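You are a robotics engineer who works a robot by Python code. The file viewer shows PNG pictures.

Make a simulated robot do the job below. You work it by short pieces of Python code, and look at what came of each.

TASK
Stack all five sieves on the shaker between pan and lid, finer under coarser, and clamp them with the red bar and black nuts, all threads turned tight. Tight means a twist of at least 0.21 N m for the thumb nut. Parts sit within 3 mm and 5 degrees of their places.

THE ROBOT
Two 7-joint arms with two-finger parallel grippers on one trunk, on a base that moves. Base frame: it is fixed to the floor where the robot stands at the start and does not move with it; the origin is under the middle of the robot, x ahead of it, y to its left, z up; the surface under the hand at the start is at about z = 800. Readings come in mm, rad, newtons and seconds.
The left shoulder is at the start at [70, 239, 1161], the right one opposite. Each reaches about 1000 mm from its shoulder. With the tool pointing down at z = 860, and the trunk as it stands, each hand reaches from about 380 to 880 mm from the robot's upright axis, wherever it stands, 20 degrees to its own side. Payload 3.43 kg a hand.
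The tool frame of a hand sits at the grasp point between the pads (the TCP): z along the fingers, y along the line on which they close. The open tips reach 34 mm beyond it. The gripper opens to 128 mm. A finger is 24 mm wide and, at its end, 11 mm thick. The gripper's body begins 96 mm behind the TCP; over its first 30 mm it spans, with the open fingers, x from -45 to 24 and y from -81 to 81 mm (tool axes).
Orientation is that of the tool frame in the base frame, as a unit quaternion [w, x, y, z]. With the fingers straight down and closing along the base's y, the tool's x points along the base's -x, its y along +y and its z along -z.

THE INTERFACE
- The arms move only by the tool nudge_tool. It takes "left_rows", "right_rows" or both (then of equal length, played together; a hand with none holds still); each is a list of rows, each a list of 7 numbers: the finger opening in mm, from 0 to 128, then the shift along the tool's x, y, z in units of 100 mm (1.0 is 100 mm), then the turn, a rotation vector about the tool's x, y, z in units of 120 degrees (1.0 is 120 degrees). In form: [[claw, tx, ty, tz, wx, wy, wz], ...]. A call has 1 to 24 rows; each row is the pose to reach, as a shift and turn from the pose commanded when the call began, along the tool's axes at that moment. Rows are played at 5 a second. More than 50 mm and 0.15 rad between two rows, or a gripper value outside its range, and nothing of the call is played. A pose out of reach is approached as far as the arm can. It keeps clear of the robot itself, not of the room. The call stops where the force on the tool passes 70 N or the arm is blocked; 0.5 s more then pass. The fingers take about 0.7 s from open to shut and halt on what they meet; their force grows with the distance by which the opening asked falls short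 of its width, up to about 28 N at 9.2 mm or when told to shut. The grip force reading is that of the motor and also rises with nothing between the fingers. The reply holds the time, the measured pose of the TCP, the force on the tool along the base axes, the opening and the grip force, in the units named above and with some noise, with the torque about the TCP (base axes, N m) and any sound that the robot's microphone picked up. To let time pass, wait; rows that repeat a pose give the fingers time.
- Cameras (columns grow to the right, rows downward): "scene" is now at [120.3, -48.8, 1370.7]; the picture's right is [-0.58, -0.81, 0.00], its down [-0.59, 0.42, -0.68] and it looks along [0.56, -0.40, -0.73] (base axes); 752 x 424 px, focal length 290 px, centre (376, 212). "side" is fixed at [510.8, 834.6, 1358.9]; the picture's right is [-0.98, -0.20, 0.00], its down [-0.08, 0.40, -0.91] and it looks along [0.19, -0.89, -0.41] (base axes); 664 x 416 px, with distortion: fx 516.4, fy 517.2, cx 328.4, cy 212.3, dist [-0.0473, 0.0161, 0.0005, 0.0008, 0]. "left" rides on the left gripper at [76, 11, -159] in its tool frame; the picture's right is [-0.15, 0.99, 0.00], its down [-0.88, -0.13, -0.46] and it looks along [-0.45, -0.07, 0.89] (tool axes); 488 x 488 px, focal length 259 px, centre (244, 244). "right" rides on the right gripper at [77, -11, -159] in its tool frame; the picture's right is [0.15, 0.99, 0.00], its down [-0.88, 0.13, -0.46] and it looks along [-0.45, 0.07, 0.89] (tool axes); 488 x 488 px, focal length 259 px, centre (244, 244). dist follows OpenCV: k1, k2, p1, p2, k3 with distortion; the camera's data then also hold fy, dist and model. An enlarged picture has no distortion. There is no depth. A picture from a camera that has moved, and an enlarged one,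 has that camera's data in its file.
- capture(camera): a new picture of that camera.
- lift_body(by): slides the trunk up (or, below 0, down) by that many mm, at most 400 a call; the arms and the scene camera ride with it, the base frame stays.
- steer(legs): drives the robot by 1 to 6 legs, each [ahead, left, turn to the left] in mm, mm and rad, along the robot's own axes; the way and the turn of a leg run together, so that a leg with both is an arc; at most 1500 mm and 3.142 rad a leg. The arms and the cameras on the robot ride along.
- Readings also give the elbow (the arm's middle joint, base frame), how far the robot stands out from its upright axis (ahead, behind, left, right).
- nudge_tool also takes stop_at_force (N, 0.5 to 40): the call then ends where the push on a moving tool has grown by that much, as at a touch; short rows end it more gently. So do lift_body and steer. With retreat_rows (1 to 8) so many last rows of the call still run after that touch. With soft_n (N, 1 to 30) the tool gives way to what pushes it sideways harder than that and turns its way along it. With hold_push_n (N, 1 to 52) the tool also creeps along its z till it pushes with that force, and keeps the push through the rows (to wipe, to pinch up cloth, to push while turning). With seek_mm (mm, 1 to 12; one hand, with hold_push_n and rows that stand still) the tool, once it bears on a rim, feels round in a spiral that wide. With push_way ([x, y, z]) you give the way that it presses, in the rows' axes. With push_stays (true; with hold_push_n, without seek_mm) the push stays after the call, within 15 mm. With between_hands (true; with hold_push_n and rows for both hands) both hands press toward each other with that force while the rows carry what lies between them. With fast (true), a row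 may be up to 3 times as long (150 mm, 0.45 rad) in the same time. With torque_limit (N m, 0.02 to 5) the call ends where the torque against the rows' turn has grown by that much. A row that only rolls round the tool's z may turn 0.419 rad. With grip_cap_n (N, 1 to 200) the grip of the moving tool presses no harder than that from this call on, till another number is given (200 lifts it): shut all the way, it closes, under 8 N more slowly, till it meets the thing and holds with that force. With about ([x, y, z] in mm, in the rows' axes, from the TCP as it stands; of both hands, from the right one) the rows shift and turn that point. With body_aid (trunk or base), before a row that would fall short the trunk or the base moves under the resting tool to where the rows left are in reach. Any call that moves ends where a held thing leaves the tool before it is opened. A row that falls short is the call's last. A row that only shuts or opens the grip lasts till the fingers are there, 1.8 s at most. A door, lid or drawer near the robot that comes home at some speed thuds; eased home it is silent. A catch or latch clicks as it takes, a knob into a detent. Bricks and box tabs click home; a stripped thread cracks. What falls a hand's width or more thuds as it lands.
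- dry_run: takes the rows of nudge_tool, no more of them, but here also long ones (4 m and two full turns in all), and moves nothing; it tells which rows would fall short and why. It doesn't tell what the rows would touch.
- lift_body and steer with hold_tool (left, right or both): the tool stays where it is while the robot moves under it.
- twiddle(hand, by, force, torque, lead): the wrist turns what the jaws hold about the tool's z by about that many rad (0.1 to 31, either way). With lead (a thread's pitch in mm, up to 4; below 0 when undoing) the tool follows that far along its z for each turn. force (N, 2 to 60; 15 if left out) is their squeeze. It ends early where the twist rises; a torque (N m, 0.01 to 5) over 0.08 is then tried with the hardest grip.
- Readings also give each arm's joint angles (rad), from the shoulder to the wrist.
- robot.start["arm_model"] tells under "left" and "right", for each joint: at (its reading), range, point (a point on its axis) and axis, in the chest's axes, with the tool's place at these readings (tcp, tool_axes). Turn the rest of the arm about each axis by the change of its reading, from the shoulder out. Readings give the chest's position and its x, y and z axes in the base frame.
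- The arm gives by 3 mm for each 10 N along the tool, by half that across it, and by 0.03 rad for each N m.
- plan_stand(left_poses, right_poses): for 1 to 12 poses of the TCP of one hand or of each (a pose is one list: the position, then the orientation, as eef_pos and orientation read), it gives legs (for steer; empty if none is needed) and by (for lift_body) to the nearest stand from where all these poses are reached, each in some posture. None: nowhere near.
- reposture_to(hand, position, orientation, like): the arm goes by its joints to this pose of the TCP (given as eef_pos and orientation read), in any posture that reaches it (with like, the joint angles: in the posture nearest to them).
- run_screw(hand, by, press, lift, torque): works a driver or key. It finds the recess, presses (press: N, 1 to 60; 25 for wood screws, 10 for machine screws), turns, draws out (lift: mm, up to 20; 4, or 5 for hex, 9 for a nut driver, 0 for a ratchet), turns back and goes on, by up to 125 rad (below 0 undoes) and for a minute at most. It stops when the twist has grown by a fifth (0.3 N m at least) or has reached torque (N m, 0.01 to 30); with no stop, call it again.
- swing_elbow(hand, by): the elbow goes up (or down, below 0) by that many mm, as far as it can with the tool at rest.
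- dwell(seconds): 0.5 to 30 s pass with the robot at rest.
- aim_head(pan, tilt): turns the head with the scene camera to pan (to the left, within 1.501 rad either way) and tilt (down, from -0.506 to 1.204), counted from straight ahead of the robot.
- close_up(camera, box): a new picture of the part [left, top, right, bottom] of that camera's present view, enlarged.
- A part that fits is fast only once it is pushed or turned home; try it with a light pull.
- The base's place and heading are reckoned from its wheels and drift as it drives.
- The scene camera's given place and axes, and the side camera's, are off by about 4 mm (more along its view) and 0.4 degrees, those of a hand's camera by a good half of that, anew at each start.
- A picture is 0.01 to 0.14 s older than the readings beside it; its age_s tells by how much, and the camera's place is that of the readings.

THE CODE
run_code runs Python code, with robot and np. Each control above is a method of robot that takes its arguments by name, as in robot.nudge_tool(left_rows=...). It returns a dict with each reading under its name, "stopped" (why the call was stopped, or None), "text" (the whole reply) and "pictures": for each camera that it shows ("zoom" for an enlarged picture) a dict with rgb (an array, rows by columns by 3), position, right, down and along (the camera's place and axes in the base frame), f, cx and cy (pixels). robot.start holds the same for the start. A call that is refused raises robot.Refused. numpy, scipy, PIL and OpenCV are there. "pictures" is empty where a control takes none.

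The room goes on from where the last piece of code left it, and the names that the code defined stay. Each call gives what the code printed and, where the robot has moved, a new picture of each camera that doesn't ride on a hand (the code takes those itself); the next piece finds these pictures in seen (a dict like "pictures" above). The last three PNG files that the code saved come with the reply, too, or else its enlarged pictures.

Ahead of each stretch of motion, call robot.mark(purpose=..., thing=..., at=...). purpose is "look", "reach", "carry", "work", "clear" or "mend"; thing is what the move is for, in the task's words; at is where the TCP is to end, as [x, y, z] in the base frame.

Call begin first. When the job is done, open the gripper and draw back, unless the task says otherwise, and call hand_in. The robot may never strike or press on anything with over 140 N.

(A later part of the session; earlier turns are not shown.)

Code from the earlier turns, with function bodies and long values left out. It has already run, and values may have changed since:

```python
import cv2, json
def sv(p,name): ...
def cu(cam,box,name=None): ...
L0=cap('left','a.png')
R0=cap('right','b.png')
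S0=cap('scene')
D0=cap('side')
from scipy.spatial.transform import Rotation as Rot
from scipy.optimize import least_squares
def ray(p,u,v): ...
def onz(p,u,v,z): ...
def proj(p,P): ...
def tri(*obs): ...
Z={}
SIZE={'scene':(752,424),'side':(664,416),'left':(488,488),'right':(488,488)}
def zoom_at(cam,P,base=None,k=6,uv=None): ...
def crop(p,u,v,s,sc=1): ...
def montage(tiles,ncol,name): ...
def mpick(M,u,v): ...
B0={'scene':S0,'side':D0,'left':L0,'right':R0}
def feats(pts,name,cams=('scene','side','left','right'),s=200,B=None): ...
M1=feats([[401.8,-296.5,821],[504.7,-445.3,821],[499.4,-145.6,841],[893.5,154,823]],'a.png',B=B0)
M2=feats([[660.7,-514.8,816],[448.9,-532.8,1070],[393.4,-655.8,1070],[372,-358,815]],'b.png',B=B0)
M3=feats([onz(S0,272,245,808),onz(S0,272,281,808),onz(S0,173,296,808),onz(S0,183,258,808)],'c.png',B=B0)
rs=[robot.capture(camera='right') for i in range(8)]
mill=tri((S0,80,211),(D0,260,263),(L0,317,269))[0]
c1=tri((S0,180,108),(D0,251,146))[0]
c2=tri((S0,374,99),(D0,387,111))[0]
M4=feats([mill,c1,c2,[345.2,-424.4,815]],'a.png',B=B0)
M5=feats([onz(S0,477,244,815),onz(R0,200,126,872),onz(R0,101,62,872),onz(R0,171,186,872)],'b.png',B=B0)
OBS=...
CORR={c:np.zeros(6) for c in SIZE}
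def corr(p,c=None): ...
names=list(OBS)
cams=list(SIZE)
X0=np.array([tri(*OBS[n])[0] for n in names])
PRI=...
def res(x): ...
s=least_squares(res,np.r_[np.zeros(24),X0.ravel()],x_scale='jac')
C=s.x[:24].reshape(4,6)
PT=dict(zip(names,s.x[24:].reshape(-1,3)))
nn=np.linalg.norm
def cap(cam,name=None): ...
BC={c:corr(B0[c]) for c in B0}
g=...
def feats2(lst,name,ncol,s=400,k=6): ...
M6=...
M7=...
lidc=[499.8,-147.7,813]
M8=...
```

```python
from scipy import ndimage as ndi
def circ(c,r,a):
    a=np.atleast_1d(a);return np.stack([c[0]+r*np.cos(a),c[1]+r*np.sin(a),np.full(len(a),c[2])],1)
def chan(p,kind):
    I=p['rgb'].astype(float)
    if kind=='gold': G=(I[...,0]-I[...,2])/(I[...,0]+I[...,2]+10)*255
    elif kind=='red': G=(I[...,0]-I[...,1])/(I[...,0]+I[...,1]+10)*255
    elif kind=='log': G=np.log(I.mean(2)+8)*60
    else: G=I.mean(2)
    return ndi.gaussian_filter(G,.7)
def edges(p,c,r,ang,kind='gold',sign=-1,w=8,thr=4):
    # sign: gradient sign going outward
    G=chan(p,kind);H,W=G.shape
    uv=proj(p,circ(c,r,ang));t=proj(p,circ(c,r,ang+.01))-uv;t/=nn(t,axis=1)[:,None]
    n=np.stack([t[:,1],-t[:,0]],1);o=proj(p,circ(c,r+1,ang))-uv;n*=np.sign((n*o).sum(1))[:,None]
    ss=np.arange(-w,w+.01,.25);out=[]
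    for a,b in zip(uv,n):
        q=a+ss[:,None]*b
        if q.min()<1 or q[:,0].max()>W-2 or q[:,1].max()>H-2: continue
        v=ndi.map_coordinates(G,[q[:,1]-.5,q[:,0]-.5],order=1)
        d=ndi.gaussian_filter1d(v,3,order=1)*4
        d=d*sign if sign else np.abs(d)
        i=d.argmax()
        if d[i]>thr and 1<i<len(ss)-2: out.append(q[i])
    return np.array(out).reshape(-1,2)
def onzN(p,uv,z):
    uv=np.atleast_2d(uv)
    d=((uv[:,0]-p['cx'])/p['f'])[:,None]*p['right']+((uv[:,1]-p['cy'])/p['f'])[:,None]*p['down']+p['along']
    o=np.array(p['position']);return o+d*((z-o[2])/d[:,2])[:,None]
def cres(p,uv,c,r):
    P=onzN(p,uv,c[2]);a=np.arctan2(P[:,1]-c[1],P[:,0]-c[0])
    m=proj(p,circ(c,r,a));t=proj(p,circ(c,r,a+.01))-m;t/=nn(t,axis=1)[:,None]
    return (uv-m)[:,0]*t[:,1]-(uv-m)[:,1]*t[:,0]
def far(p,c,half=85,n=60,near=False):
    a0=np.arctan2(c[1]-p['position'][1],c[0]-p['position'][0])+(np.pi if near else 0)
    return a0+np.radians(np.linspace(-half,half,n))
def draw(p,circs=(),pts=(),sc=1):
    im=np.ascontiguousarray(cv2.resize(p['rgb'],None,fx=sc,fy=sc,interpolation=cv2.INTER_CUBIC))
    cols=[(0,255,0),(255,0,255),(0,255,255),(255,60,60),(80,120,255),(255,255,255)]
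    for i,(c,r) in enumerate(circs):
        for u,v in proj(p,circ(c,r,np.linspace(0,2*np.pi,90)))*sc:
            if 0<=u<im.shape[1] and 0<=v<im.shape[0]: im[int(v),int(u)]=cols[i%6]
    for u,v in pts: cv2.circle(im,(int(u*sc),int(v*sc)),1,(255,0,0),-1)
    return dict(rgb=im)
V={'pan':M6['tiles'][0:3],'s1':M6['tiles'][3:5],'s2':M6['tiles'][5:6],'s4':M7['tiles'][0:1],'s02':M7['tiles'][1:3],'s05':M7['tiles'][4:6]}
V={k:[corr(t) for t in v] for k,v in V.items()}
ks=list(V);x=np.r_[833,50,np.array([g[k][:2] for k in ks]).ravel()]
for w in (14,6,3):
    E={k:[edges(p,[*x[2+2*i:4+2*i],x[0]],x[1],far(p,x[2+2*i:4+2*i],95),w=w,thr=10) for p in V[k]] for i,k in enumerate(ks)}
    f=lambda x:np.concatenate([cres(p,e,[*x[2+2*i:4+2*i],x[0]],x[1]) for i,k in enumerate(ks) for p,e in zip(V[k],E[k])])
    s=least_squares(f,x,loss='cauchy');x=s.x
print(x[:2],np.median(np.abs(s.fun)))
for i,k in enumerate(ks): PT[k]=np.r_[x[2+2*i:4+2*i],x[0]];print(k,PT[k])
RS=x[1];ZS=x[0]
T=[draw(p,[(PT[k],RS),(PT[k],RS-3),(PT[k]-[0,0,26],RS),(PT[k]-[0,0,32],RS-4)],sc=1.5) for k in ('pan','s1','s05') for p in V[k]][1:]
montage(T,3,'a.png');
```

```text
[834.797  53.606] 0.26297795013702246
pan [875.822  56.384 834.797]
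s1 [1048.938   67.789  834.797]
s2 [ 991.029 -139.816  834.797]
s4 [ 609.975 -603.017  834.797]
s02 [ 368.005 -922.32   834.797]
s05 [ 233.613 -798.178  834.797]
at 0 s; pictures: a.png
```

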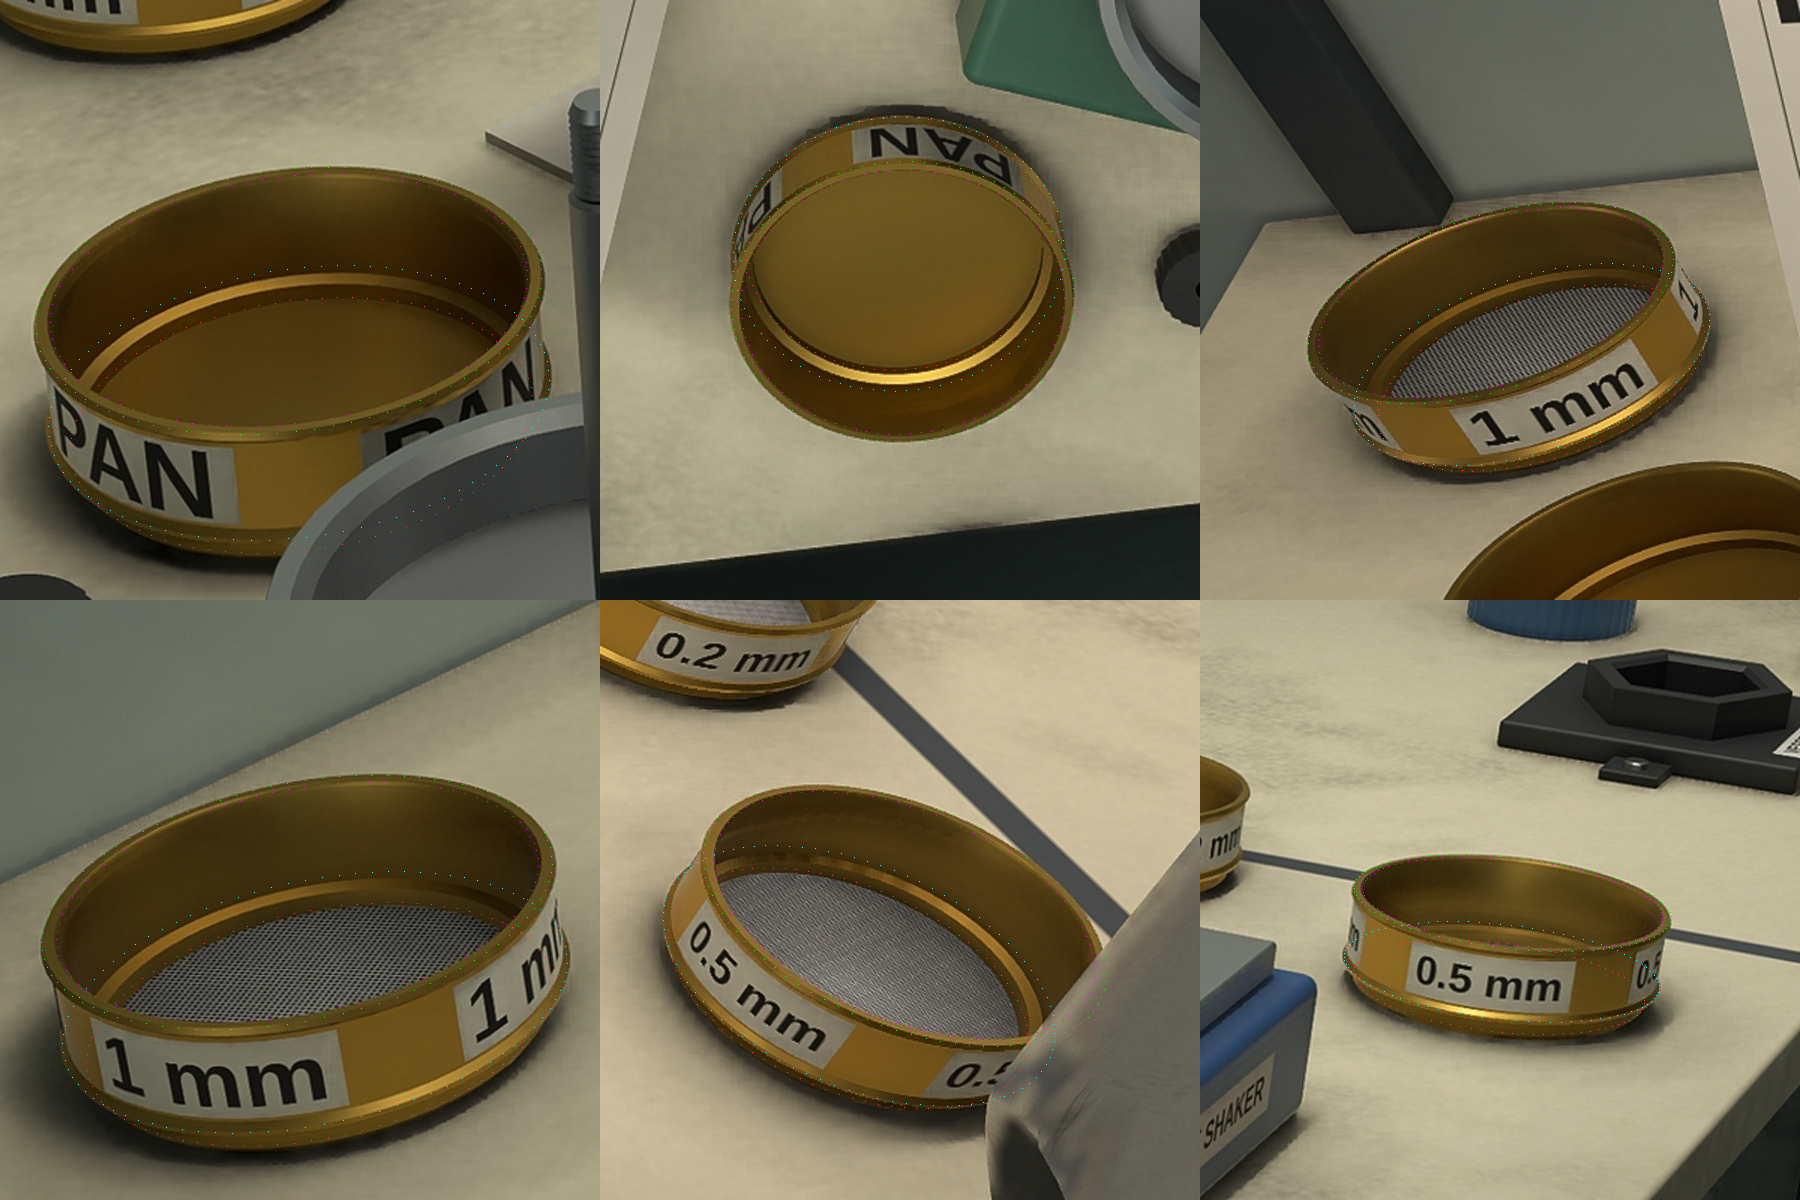

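```python
def fitc(views,c,r,kind='gold',sign=-1,half=95,near=False,ws=(12,5,3),thr=6,fixz=False,fixr=False,n=60):
    x=np.r_[c,r].astype(float);x0=x.copy()
    for w in ws:
        E=[edges(p,x[:3],x[3],far(p,x,half,n=n,near=near),kind,sign,w,thr) for p in views]
        f=lambda x:np.concatenate([cres(p,e,x[:3],x[3]) for p,e in zip(views,E) if len(e)]+[[(x[2]-x0[2])*1e-3,(x[3]-x0[3])*1e-3]])
        free=[0,1]+([] if fixz else [2])+([] if fixr else [3])
        def ff(y):
            z=x.copy();z[free]=y;return f(z)
        s=least_squares(ff,x[free],loss='cauchy');x[free]=s.x
    return x,round(float(np.median(np.abs(s.fun))),2),[len(e) for e in E]
lv=[corr(t) for t in M8['tiles'][:4]]
lid=fitc(lv,[499.8,-147.7,812],53);print(lid)
Z['r_sh']['cam']='right'
rv=[corr(t) for t in M8['tiles'][4:6]]+[corr(Z['r_sh'])]
ro=fitc(rv,[420,-601,866],56,'log',1,thr=3,ws=(8,4,3));print('ring outer top',ro)
ri=fitc(rv,[420,-601,866],51,'log',-1,near=True,half=80,thr=3,ws=(8,4,3));print('ring inner top',ri)
rb=fitc(rv,[420,-601,861],51,'log',-1,half=80,thr=3,ws=(8,4,3));print('ring inner bottom',rb)
montage([draw(crop(p,*proj(p,ro[0][:3])[0],400),[(ro[0][:3],ro[0][3]),(ri[0][:3],ri[0][3])],sc=1.5) for p in rv],3,'a.png')
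cu('side',[380,0,560,112],'b.png');cu('scene',[350,0,570,124],'c.png');
for uv in [(128,0),(141,33),(186,76),(245,68),(276,17),(285,0)]: print(uv,onz(BC['left'],*uv,150),onz(BC['left'],*uv,250))
for uv in [(300,0),(290,52),(322,101),(385,109),(445,69),(472,0)]: print(uv,onz(BC['right'],*uv,150),onz(BC['right'],*uv,250))
print(tri((BC['left'],186,76),(BC['right'],385,109)),tri((BC['left'],245,68),(BC['right'],445,69)))
```

```text
(array([ 499.959, -147.796,  811.753,   54.222]), 0.27, [60, 60, 60, 60])
ring outer top (array([ 420.292, -600.822,  868.019,   55.989]), 0.02, [60, 55, 60])
ring inner top (array([ 420.208, -600.687,  866.098,   50.323]), 0.41, [60, 56, 60])
ring inner bottom (array([ 420.449, -601.074,  862.383,   50.446]), 0.0, [60, 57, 60])
(128, 0) [   9.208 -291.651  150.   ] [  43.077 -262.563  250.   ]
(141, 33) [ 110.462 -275.339  150.   ] [ 136.401 -247.529  250.   ]
(186, 76) [ 274.227 -136.263  150.   ] [ 287.342 -119.344  250.   ]
(245, 68) [282.46  110.602 150.   ] [294.93 108.19 250.  ]
(276, 17) [138.651 251.487 150.   ] [162.383 238.042 250.   ]
(285, 0) [ 94.314 289.273 150.   ] [121.518 272.869 250.   ]
(300, 0) [  -5.802 -283.006  150.   ] [  24.992 -294.862  250.   ]
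(290, 52) [ 144.254 -283.946  150.   ] [ 162.524 -295.724  250.   ]
(322, 101) [ 283.183 -118.896  150.   ] [ 289.859 -144.449  250.   ]
(385, 109) [273.097 144.893 150.   ] [280.614  97.325 250.   ]
(445, 69) [108.726 319.93  150.   ] [129.961 257.754 250.   ]
(472, 0) [-94.017 312.816 150.   ] [-55.861 251.234 250.   ]
(array([318.18 , -62.345, 581.931]), [12.6, 12.6]) (array([259.174,  91.632, 525.099]), [70.3, 70.3])
at 0 s; pictures: a.png, b.png, c.png
```

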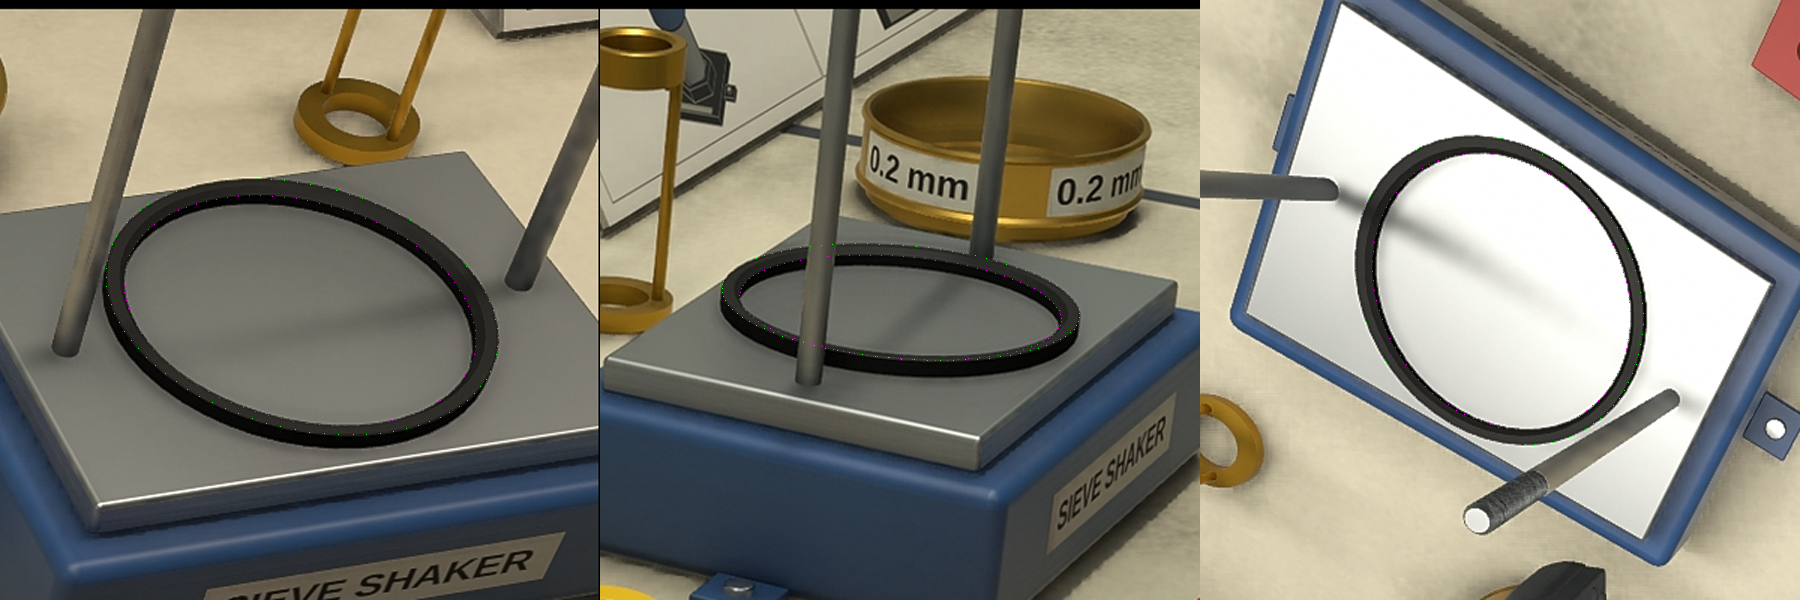

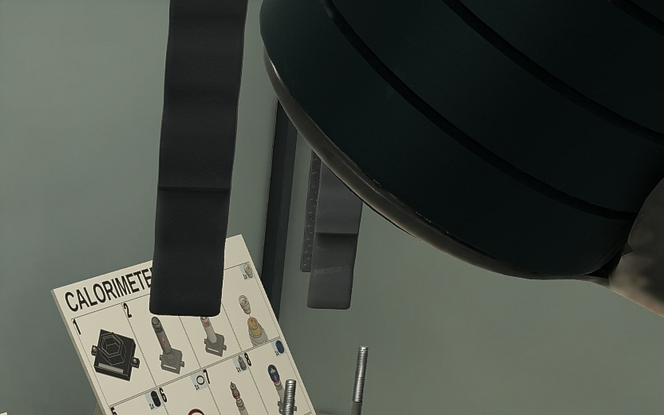

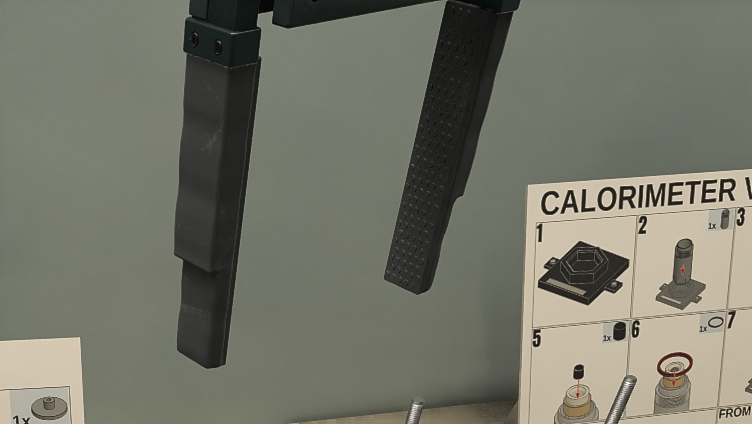

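```python
PT['ring']=np.array([420.3,-600.9,868]);PT['lid']=np.array([499.9,-147.8,811.8])
AM=robot.start['arm_model']
def fk(h,q,full=False):
    m=AM[h];R=np.eye(3);t=np.zeros(3);pts=[];axs=[]
    for i in range(7):
        a=np.array(m['axis'][i]);a=a/nn(a);p=np.array(m['point'][i])
        pts.append(R@p+t);axs.append(R@a)
        th=q[i]-m['at'][i];K=np.array([[0,-a[2],a[1]],[a[2],0,-a[0]],[-a[1],a[0],0]])
        Ri=np.eye(3)+np.sin(th)*K+(1-np.cos(th))*K@K
        t=R@(p-Ri@p)+t;R=R@Ri
    P=R@np.array(m['tcp'])+t;Rt=R@np.array(m['tool_axes']).T
    return (P,Rt,np.array(pts),np.array(axs)) if full else (P,Rt)
RD=np.diag([-1.,1,-1])
def Rz(d): return Rot.from_euler('z',d,degrees=True).as_matrix()
def Rdown(psi): return Rz(psi)@RD
def ik(h,P,R,q0,it=60,mar=.03,center=.15):
    lo,hi=np.array(AM[h]['range']).T;q=np.array(q0,float);mid=(lo+hi)/2
    for k in range(it):
        p,r,pts,axs=fk(h,q,True)
        e=np.r_[(P-p)/300,Rot.from_matrix(R@r.T).as_rotvec()]
        J=np.vstack([np.cross(axs,p-pts).T/300,axs.T])
        act=np.ones(7)
        for _ in range(3):
            Ja=J*act;Ji=Ja.T@np.linalg.inv(Ja@Ja.T+1e-3*np.eye(6))
            dq=Ji@e
            if k<it-12 and center: dq+=act*((np.eye(7)-Ji@Ja)@(-center*((q-mid)/(hi-mid))**5*3))
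            bad=((q+dq<lo+mar)&(q<=lo+mar+1e-6))|((q+dq>hi-mar)&(q>=hi-mar-1e-6))
            if not (bad&(act>0)).any(): break
            act[bad]=0
        dq*=min(1,.4/(np.abs(dq).max()+1e-9));q=np.clip(q+dq,lo+mar,hi-mar)
    p,r,pts,axs=fk(h,q,True)
    return q,nn(P-p)+300*nn(Rot.from_matrix(R@r.T).as_rotvec()),np.minimum(q-lo,hi-q).min(),pts[3]
TH=-23.54;NV=Rz(TH)[:,0];TV=Rz(TH)[:,1]
for k in ['ring','pan','s02','s05','s1','s2','s4','lid','barM','nut1','nut2','rodA','rodB','c1','c2','mill']: print(k,round(PT[k]@NV),round(PT[k]@TV))
for uv in [(22,350),(358,287),(585,245)]: P=onz(BC['scene'],*uv,801);print('edge',P@NV,P@TV)
for uv in [(215,398),(205,392)]: P=onz(BC['scene'],*uv,0);print('leg',P@NV,P@TV)
q0={h:np.array(robot.start[h+'_joint angles']) for h in('left','right')}
# reach map for left arm in chest frame
for z in (-250,-60):
  print('z',z)
  for x in (300,400,500,600,700,800):
    row=[]
    for y in (-300,-250,-200,-100,0,200,400,500,600,700):
        q,e,m,el=ik('left',np.array([x,y,z]),Rdown(-30),q0['left'])
        row.append('%5.2f'%m if e<2 else '  -  ')
    print(x,' '.join(row))
```

```text
ring 625 -383
pan 780 401
s02 706 -699
s05 533 -638
s1 935 481
s2 964 268
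s4 800 -309
lid 517 64
barM 487 -255
nut1 760 500
nut2 811 -210
rodA 625 -311
rodB 625 -456
c1 791 291
c2 753 -128
mill 616 474
edge 437.8230750504581 601.0875499782002
edge 436.9013248520223 -28.474510158079053
edge 434.5615391823982 -596.0612486285316
leg 502.8227875011574 573.0390089531553
leg 533.4530659990845 616.0769838734711
z -250
300   -     -    0.11  0.31  0.08   -     -     -     -    0.03
400   -    0.09  0.20  0.42  0.31  0.08  0.18   -     -     -  
500   -    0.10  0.23  0.46  0.59  0.39  0.18   -     -     -  
600   -    0.03  0.18  0.42  0.58  0.44  0.03   -     -     -  
700   -     -     -    0.29  0.35  0.18   -     -     -     -  
800   -     -     -     -     -     -     -     -     -     -  
z -60
300   -    0.07  0.18  0.40  0.21   -    0.07   -     -     -  
400   -    0.11  0.23  0.46  0.42  0.21  0.14   -     -     -  
500   -    0.09  0.22  0.46  0.48  0.37  0.16   -     -     -  
600   -     -    0.14  0.40  0.41  0.34   -     -     -     -  
700   -     -     -    0.22  0.27  0.11   -     -     -     -  
800   -     -     -     -     -     -     -     -     -     -
at 0 s; pictures: none, as the robot has not moved
```

```python
import time
rng=np.random.default_rng(0)
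# closed-form style sweep over the elbow angle through random restarts
def seeds(h):
    s=[q0[h]]
    m=np.array([1,1,-1,1,-1,1,-1])
    o='left' if h=='right' else 'right'
    s.append(q0[o]*m)
    return s
for h in ('left','right'):
    for sd in seeds(h):
        p,r=fk(h,sd);print(h,p,r[:,0],r[:,2])
def best(h,P,psi,n=6):
    out=[]
    lo,hi=np.array(AM[h]['range']).T
    sg=-1 if h=='left' else 1
    S=[np.array([a,b,sg*c,1.2,d,e,f]) for a,b,c in((1.,1.,.9),) for d,e in((-1,1.5),(1,1.5),(-1.5,-1.5),(1.5,-1.5)) for f in (-1.7,1.7)]
    for sd in S:
        q,e,m,el=ik(h,np.array(P,float),Rdown(psi),sd,it=40)
        if e<2: out.append((round(m,2),q.round(2),el.round()))
    return sorted(out,key=lambda x:-x[0])
t0=time.time()
for h,P,psi in [('left',[420,-150,-330],-60),('left',[680,450,-400],0),('right',[420,-150,-330],60),('right',[420,-150,-330],-60),('right',[300,-450,-400],0)]:
    print(h,P,psi)
    for o in best(h,P,psi): print('  ',o)
print(time.time()-t0)
```

```text
left [509.346  72.219 111.793] [-1.    -0.002 -0.007] [ 0.007 -0.003 -1.   ]
left [437.532 378.296  79.084] [-0.968 -0.15   0.203] [ 0.206 -0.934  0.29 ]
right [ 430.2   -410.681   31.213] [-1.     0.001 -0.004] [ 0.004 -0.001 -1.   ]
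right [ 311.082 -658.912   16.171] [-0.802  0.591  0.089] [ 0.102  0.281 -0.954]
left [420, -150, -330] -60
   (np.float64(0.33), array([ 1.48, -0.07, -1.74,  1.78,  1.45, -1.43,  0.83]), array([489., 177., -42.]))
   (np.float64(0.33), array([ 1.48, -0.07, -1.75,  1.78,  1.45, -1.43,  0.83]), array([489., 177., -41.]))
   (np.float64(0.31), array([ 1.54, -0.09, -1.81,  1.78, -1.65,  1.35, -2.31]), array([490., 172., -18.]))
   (np.float64(0.31), array([ 1.54, -0.09, -1.81,  1.78, -1.65,  1.35, -2.31]), array([490., 172., -18.]))
left [680, 450, -400] 0
   (np.float64(0.6), array([ 1.22,  0.84, -1.4 ,  1.21,  1.38, -1.4 ,  0.36]), array([ 360.,  538., -102.]))
   (np.float64(0.59), array([ 1.19,  0.84, -1.36,  1.21,  1.36, -1.42,  0.36]), array([ 358.,  537., -107.]))
   (np.float64(0.56), array([ 1.17,  0.83, -1.3 ,  1.21,  1.33, -1.44,  0.35]), array([ 357.,  536., -114.]))
   (np.float64(0.24), array([ 1.33,  0.84, -1.62,  1.21, -1.64,  1.3 , -2.76]), array([367., 539., -73.]))
   (np.float64(0.24), array([ 1.35,  0.84, -1.65,  1.21, -1.62,  1.29, -2.76]), array([368., 539., -70.]))
   (np.float64(0.2), array([ 1.21, -0.2 ,  1.39,  1.21, -1.21, -1.54, -0.98]), array([ 468.,  188., -143.]))
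right [420, -150, -330] 60
   (np.float64(0.2), array([ 1.53,  0.67, -1.84,  2.31, -1.8 ,  1.38, -2.52]), array([ 420., -481.,  -22.]))
   (np.float64(0.2), array([ 1.43,  0.69, -1.72,  2.31,  1.33, -1.47,  0.6 ]), array([ 413., -486.,  -51.]))
right [420, -150, -330] -60
   (np.float64(0.2), array([ 1.45,  0.69, -1.74,  2.31, -1.81,  1.45, -0.44]), array([ 415., -485.,  -46.]))
   (np.float64(0.2), array([ 1.33,  0.7 , -1.6 ,  2.31,  1.31, -1.56,  2.67]), array([ 406., -488.,  -82.]))
   (np.float64(0.2), array([ 1.32,  0.7 , -1.59,  2.31,  1.31, -1.57,  2.67]), array([ 405., -488.,  -84.]))
right [300, -450, -400] 0
   (np.float64(0.14), array([-0.67,  1.44,  0.15,  2.38, -2.03,  1.3 , -2.33]), array([  59., -663.,  -60.]))
   (np.float64(0.14), array([ 1.49, -0.17,  2.1 ,  2.38,  2.03,  1.27,  0.84]), array([ 491., -195.,  -50.]))
   (np.float64(0.14), array([ 1.48, -0.17,  2.1 ,  2.38,  2.03,  1.27,  0.84]), array([ 490., -194.,  -51.]))
   (np.float64(0.14), array([ 1.37, -0.22,  1.99,  2.38, -1.1 , -1.4 , -2.24]), array([ 480., -173.,  -94.]))
   (np.float64(0.14), array([-0.62,  1.37,  0.14,  2.38,  1.11, -1.37,  0.78]), array([  47., -659.,  -82.]))
   (np.float64(0.14), array([-0.62,  1.38,  0.14,  2.38,  1.11, -1.37,  0.78]), array([  47., -659.,  -82.]))
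0.4223635196685791
at 0 s; pictures: none, as the robot has not moved
```

```python
def tochest(st,P,psi):
    n,t,hd,cz=st;o=n*NV+t*TV+[0,0,cz]
    return Rz(-(TH+hd))@(np.array(P)-o),psi-hd
SEED=np.array([1.3,.6,-1.5,1.5,-1.6,1.4,-1.])
def xyz(k,z): return np.r_[PT[k][:2],z]
def marg(st,h,P,psi):
    p,ps=tochest(st,P,psi)
    q,e,m,el=ik(h,p,Rdown(ps),SEED,it=25)
    if e>3: return -e/300,q
    return min(m,(q[3]-.35)),q
TG=[('left',xyz('pan',848),60),('left',xyz('s1',848),60),('left',xyz('s2',848),60),('left',xyz('s2',1150),60),('left',xyz('ring',910),60),('left',xyz('ring',1140),60),
    ('right',xyz('ring',940),-60),('right',xyz('ring',1100),-60),('right',xyz('s02',848),-60),('right',xyz('s05',848),-60),('right',xyz('s05',1000),-60),('left',xyz('lid',850),60),('left',xyz('lid',1100),60),('left',xyz('barM',838),90)]
R_=[]
t0=time.time()
for n in (170,200,230,260):
  for t in (-200,-150,-100,-50,0):
    for hd in (-40,-30,-20,-10):
      for cz in (1300,):
        ms=[marg((n,t,hd,cz),*x)[0] for x in TG];R_.append((min(ms[:11]),(n,t,hd,cz),np.round(ms,2)))
R_.sort(key=lambda x:-x[0])
for r in R_[:16]: print(round(r[0],2),r[1],r[2])
print(time.time()-t0)
r=robot.dry_run(right_rows=[[128,0,-1,0,0,0,0],[128,0,-3,1,0,0,.3]]);print(r)
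```

```text
0.43 (260, -100, -40, 1300) [ 0.62  0.62  0.89  0.43  0.53  0.47  0.56  0.51  0.69  0.71  0.57 -0.41 -0.97  0.19]
0.36 (230, -100, -40, 1300) [ 0.64  0.6   0.94  0.36  0.57  0.5   0.6   0.6   0.52  0.72  0.57 -0.37 -0.86  0.2 ]
0.36 (260, -50, -40, 1300) [ 0.57  0.77  0.87  0.36  0.63  0.57  0.59  0.54  0.49  0.73  0.57 -0.41 -0.96  0.32]
0.34 (230, -150, -40, 1300) [ 0.56  0.34  0.92  0.42  0.42  0.36  0.51  0.52  0.68  0.7   0.56 -0.33 -0.77  0.08]
0.32 (260, -150, -40, 1300) [ 0.52  0.41  0.86  0.48  0.39  0.32  0.55  0.49  0.73  0.63  0.48 -0.37 -0.85  0.07]
0.31 (170, -50, -20, 1300) [ 0.86  0.42  0.71  0.34  0.31  0.32  0.59  0.53  0.55  0.77  0.54 -0.05 -0.36  0.46]
0.3 (200, -100, -20, 1300) [ 0.86  0.43  0.8   0.3   0.4   0.42  0.48  0.42  0.75  0.62  0.47 -0.17 -0.52  0.42]
0.29 (200, -50, -20, 1300) [ 0.77  0.62  0.78  0.32  0.29  0.3   0.5   0.45  0.7   0.73  0.54 -0.13 -0.46  0.42]
0.29 (200, -100, -40, 1300) [ 0.67  0.53  1.    0.29  0.61  0.55  0.56  0.57  0.3   0.72  0.58 -0.32 -0.76  0.22]
0.29 (230, -100, -20, 1300) [ 0.77  0.62  0.81  0.29  0.38  0.39  0.38  0.33  0.76  0.55  0.4  -0.24 -0.63  0.39]
0.27 (230, -50, -40, 1300) [ 0.64  0.81  0.97  0.29  0.63  0.56  0.64  0.58  0.27  0.73  0.57 -0.37 -0.86  0.33]
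0.27 (230, -50, -20, 1300) [ 0.68  0.77  0.79  0.31  0.27  0.28  0.4   0.35  0.76  0.66  0.51 -0.19 -0.55  0.37]
0.27 (230, -150, -20, 1300) [ 0.89  0.39  0.83  0.27  0.48  0.5   0.38  0.32  0.75  0.46  0.3  -0.26 -0.65  0.27]
0.25 (260, -50, -20, 1300) [ 0.6   0.91  0.8   0.29  0.25  0.26  0.31  0.26  0.77  0.6   0.45 -0.25 -0.64  0.32]
0.24 (230, 0, -30, 1300) [ 0.55  0.97  0.85  0.24  0.36  0.38  0.58  0.53  0.37  0.77  0.55 -0.23 -0.6   0.43]
0.24 (260, -200, -30, 1300) [ 0.71  0.35  1.    0.24  0.38  0.31  0.43  0.37  0.73  0.42  0.26 -0.31 -0.74  0.05]
7.07100248336792
{'stopped': None, 'text': 'every row is in reach', 'every row is in reach': '', 'pictures': {}}
at 0 s; pictures: scene, side
```

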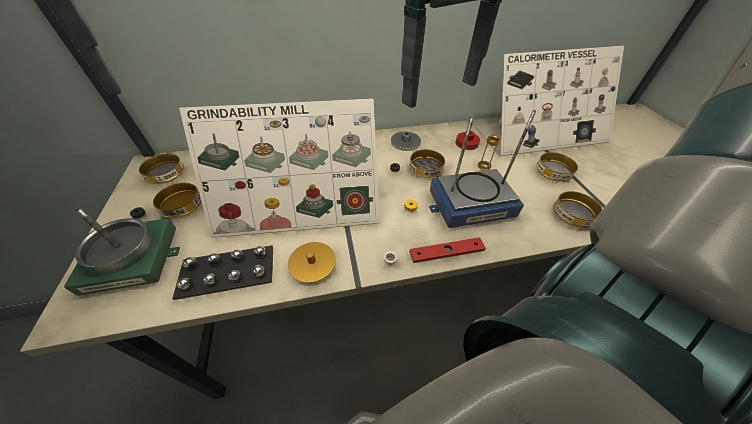

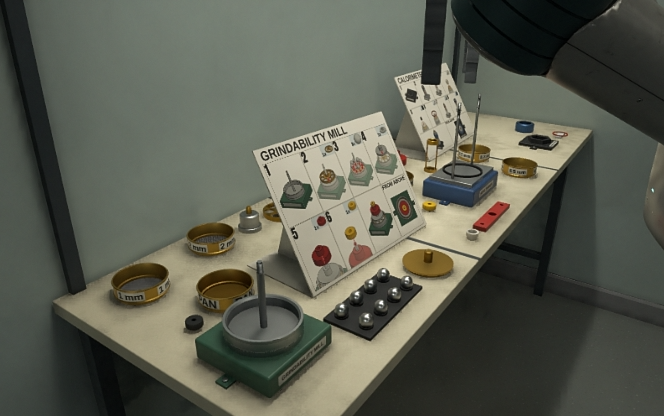

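```python
robot.mark(purpose='look',thing='space over the bench and the shaker',at=robot.start['right_eef_pos'])
r=robot.aim_head(pan=-0.35,tilt=0.1);print(r['text'])
S1=cap('scene','a.png');S1c=corr(S1)
zl=zoom_at('scene',[518,70,1400],S1c,k=1.5);zl['cam']='scene';sv(zl,'b.png')
zr=zoom_at('scene',[438,-413,1320],S1c,k=1.7);zr['cam']='scene';sv(zr,'c.png')
```

```text
clock: 1.5
left_eef_pos: [517.9, 69.5, 1269.2]
left_orientation: [0.0, 0.0, 1.0, 0.001]
left_contact_force: [0.4, -0.3, 0.2]
left_wrist_torque: [0.0, 0.01, 0.03]
left_grip_width: 128.1
left_finger_force: 0.0
left_joint angles: [2.021, 0.358, -1.244, 1.588, -1.096, 2.011, -1.731]
left_elbow: [437.0, 358.0, 1350.1]
right_eef_pos: [437.6, -413.5, 1187.5]
right_orientation: [-0.001, 0.0, 1.0, 0.0]
right_contact_force: [-1.3, -0.4, 1.0]
right_wrist_torque: [0.01, 0.02, 0.01]
right_grip_width: 128.1
right_finger_force: 0.0
right_joint angles: [-0.159, 2.192, 0.464, 1.974, -0.909, 1.545, -2.55]
right_elbow: [141.4, -578.1, 1414.6]
trunk travel left (down, up): [-641.0, 299.0]
robot x, y, heading: [-1.2, 0.6, -0.003]
stands out: [564.0, 299.0, 437.0, 669.0]
chest position: [3.4, -1.5, 1160.4]
chest axes: [[1.0, 0.0, -0.0033], [0.0, 1.0, 0.0012], [0.0033, -0.0012, 1.0]]
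head pan, tilt: [-0.351, 0.101]
at 1 s; pictures: scene, side, a.png, b.png, c.png
```

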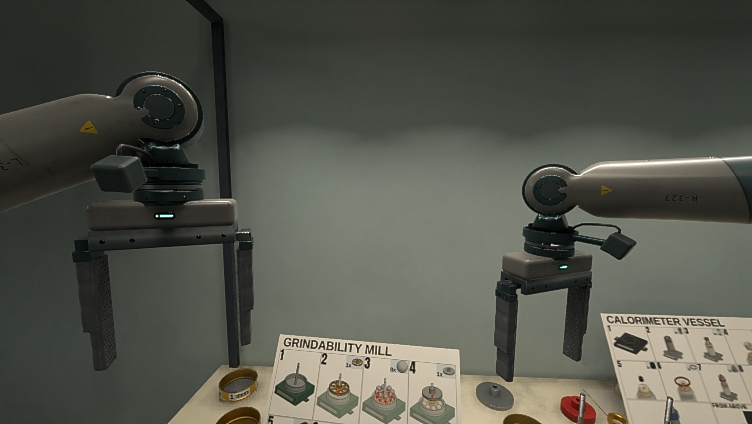

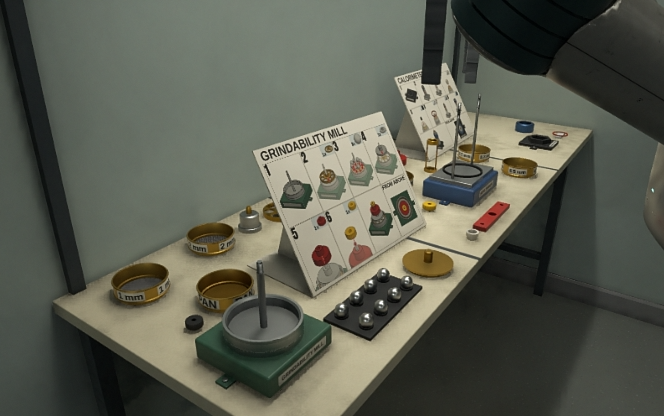

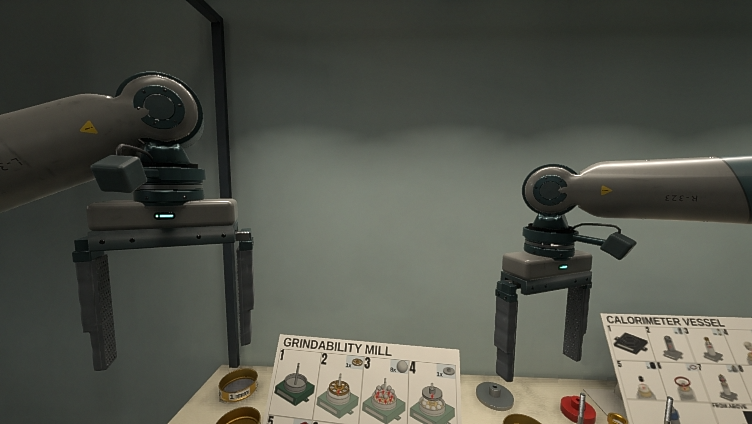

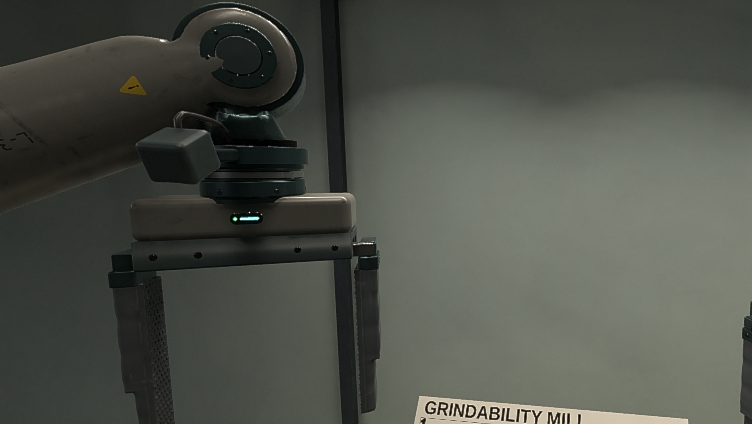

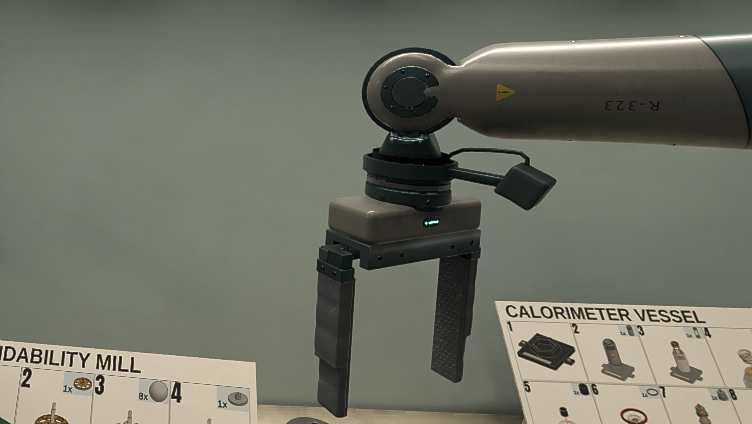

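```python
ST={}
def upd(r):
    global ST
    ST={**ST,**{k:v for k,v in r.items() if k not in('pictures',)}}
    return r
def pose(h,r=None):
    r=r or ST;w,x,y,z=r[h+'_orientation']
    return np.array(r[h+'_eef_pos']),Rot.from_quat([x,y,z,w]).as_matrix()
def yaw(R): return np.degrees(np.arctan2(-R[1,0],-R[0,0]))
def show(h):
    P,R=pose(h)
    print(h,'t',ST['clock'],'stop:',ST['stopped'],'P',P,'yaw %.1f'%yaw(R),'tilt',R[:2,2].round(4),'F',ST[h+'_contact_force'],'T',ST[h+'_wrist_torque'],'w',ST[h+'_grip_width'],'gf',ST[h+'_finger_force'],'\n   q',ST[h+'_joint angles'],'elb',ST[h+'_elbow'],'chest',ST['chest position'])
upd(r)
st=(200,-90,-25,1300)
print(np.round([marg(st,*x)[0] for x in TG],2))
def leg_to(xy,hd):
    x,y,h0=ST['robot x, y, heading'];th=hd-h0
    d=(Rz(-np.degrees(h0))@np.r_[xy[0]-x,xy[1]-y,0])[:2]
    Vm=np.eye(2) if abs(th)<1e-4 else np.array([[np.sin(th),-(1-np.cos(th))],[1-np.cos(th),np.sin(th)]])/th
    a=np.linalg.solve(Vm,d);return [float(a[0]),float(a[1]),float(th)]
lg=leg_to(st[0]*NV+st[1]*TV,np.radians(TH+st[2]));print(lg)
robot.mark(purpose='reach',thing='pan',at=[876,56,849])
upd(robot.lift_body(by=140,hold_tool='both'));show('left');show('right')
if ST['stopped'] is None and ST['right_eef_pos'][2]>1170:
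    r=upd(robot.steer(legs=[lg]));print(r['text'])
    upd(robot.aim_head(pan=0.36,tilt=0.92))
```

```text
[ 0.82  0.53  0.83  0.26  0.48  0.5   0.55  0.5   0.73  0.7   0.54 -0.22 -0.59  0.4 ]
[208.74540697499464, -89.83846332853794, -0.8441828189180476]
left t 4.0 stop: None P [ 518.3   69.  1267.9] yaw -0.0 tilt [0.    0.002] F [-0.2, 0.2, 0.3] T [0.0, 0.01, -0.02] w 128.1 gf 0.1 
   q [1.822, 0.431, -1.325, 1.854, -1.244, 1.836, -1.648] elb [457.1, 389.6, 1407.6] chest [4.9, -1.8, 1299.3]
right t 4.0 stop: None P [ 439.4 -413.6 1188.1] yaw -0.0 tilt [-0.002  0.   ] F [0.0, 0.3, -0.4] T [0.0, -0.02, 0.0] w 128.1 gf 0.1 
   q [-0.311, 2.094, 0.354, 2.169, -1.15, 1.297, -2.426] elb [165.8, -603.5, 1504.2] chest [4.9, -1.8, 1299.3]
clock: 7.1
left_eef_pos: [553.1, -497.8, 1268.3]
left_orientation: [0.0, 0.4, 0.916, 0.002]
left_contact_force: [0.2, -1.0, 0.2]
left_wrist_torque: [0.02, 0.0, -0.04]
left_grip_width: 128.1
left_finger_force: 0.0
left_joint angles: [1.824, 0.429, -1.325, 1.85, -1.243, 1.836, -1.648]
left_elbow: [748.9, -234.9, 1408.9]
right_eef_pos: [145.2, -766.5, 1186.4]
right_orientation: [-0.001, 0.401, 0.916, 0.002]
right_contact_force: [-1.0, 0.2, -0.1]
right_wrist_torque: [-0.07, -0.03, 0.02]
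right_grip_width: 128.1
right_finger_force: 0.0
right_joint angles: [-0.309, 2.094, 0.354, 2.169, -1.148, 1.299, -2.428]
right_elbow: [-179.5, -693.1, 1503.2]
trunk travel left (down, up): [-780.0, 160.0]
robot x, y, heading: [151.4, -161.2, -0.827]
stands out: [570.0, 299.0, 458.0, 696.0]
chest position: [153.3, -168.6, 1298.7]
chest axes: [[0.6784, -0.7347, -0.0039], [0.7347, 0.6784, 0.0019], [0.0013, -0.0041, 1.0]]
head pan, tilt: [-0.351, 0.101]
at 9 s; pictures: scene, side
```

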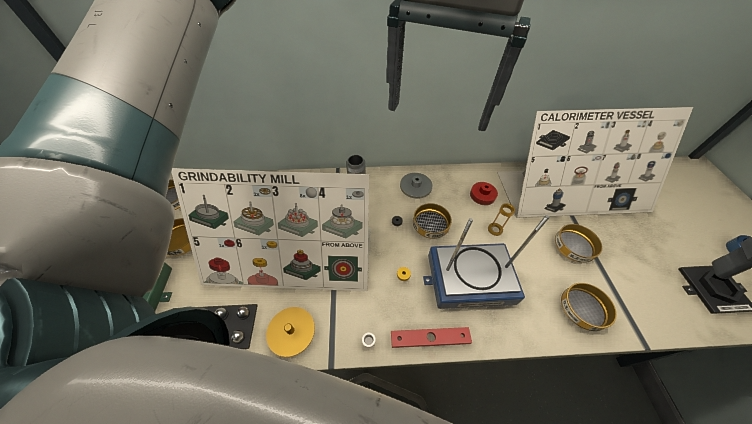

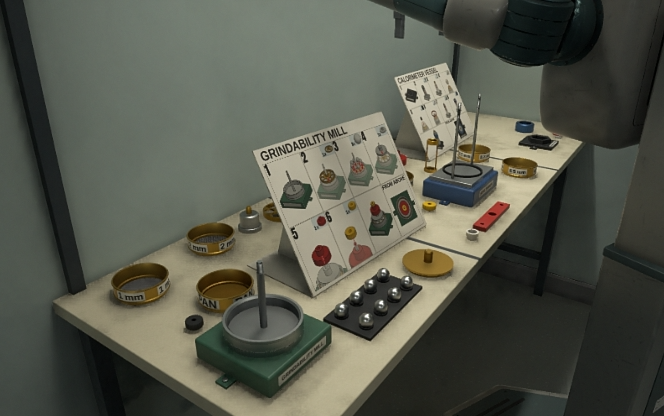

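```python
show('left');show('right')
for k in OBS:
    for p,u,v in OBS[k]: p['shot']=0;p['stand']=0
STAND=1
def cap(cam,name=None):
    p=robot.capture(camera=cam)['pictures'][cam];tag(p,cam)
    if name: sv(p,name)
    return p
def tag(p,cam):
    p['cam']=cam;p['shot']=ST['clock'] if cam!='side' else 0;p['stand']=STAND if cam!='side' else 0
    if cam in('left','right'): p['tool']=pose(cam)
def cu(cam,box,name=None):
    p=robot.close_up(camera=cam,box=box)['pictures']['zoom'];tag(p,cam)
    if name: sv(p,name)
    return p
L1=cap('left');R1=cap('right');montage([L1,R1],2,'a.png')
for p in (L1,R1):
    P,R=p['tool'];print(R.T@(p['position']-P),R.T@p['right'],R.T@p['along'])
for p,h in ((L0,'left'),(R0,'right')):
    P,R=pose(h,robot.start);print(R.T@(p['position']-P),R.T@p['right'],R.T@p['along'])
kk=['white','yellow','knob','nut2','rodA','rodB']
M9=feats2([(c,PT[k]) for c in('scene','left','right') for k in kk],'b.png',6,s=240)
kk=['barA','barB','barM','pl1','pl2','c2']
M10=feats2([(c,PT[k]) for c in('scene','left','right') for k in kk],'c.png',6,s=240)
```

```text
left t 8.6 stop: None P [ 553.5 -496.  1267.7] yaw -47.2 tilt [0.001 0.002] F [-0.1, 0.2, -0.7] T [0.0, 0.02, -0.02] w 128.1 gf 0.1 
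   q [1.824, 0.429, -1.323, 1.85, -1.243, 1.836, -1.648] elb [748.9, -234.9, 1408.9] chest [153.5, -167.3, 1299.3]
right t 8.6 stop: None P [ 146.2 -764.4 1188.5] yaw -47.2 tilt [-0.001  0.003] F [-0.2, -0.7, 0.3] T [0.05, 0.01, -0.01] w 128.1 gf 0.1 
   q [-0.309, 2.094, 0.354, 2.169, -1.15, 1.299, -2.428] elb [-179.8, -696.9, 1501.3] chest [153.5, -167.3, 1299.3]
[  74.947   12.091 -158.618] [-0.146  0.989  0.001] [-0.45  -0.067  0.891]
[  75.54   -13.662 -159.916] [ 0.145  0.989 -0.001] [-0.452  0.067  0.889]
[  75.283   11.4   -158.351] [-0.145  0.989  0.   ] [-0.449 -0.066  0.891]
[  76.523  -12.    -161.647] [ 0.147  0.989 -0.001] [-0.453  0.068  0.889]
at 9 s; pictures: a.png, b.png, c.png
```

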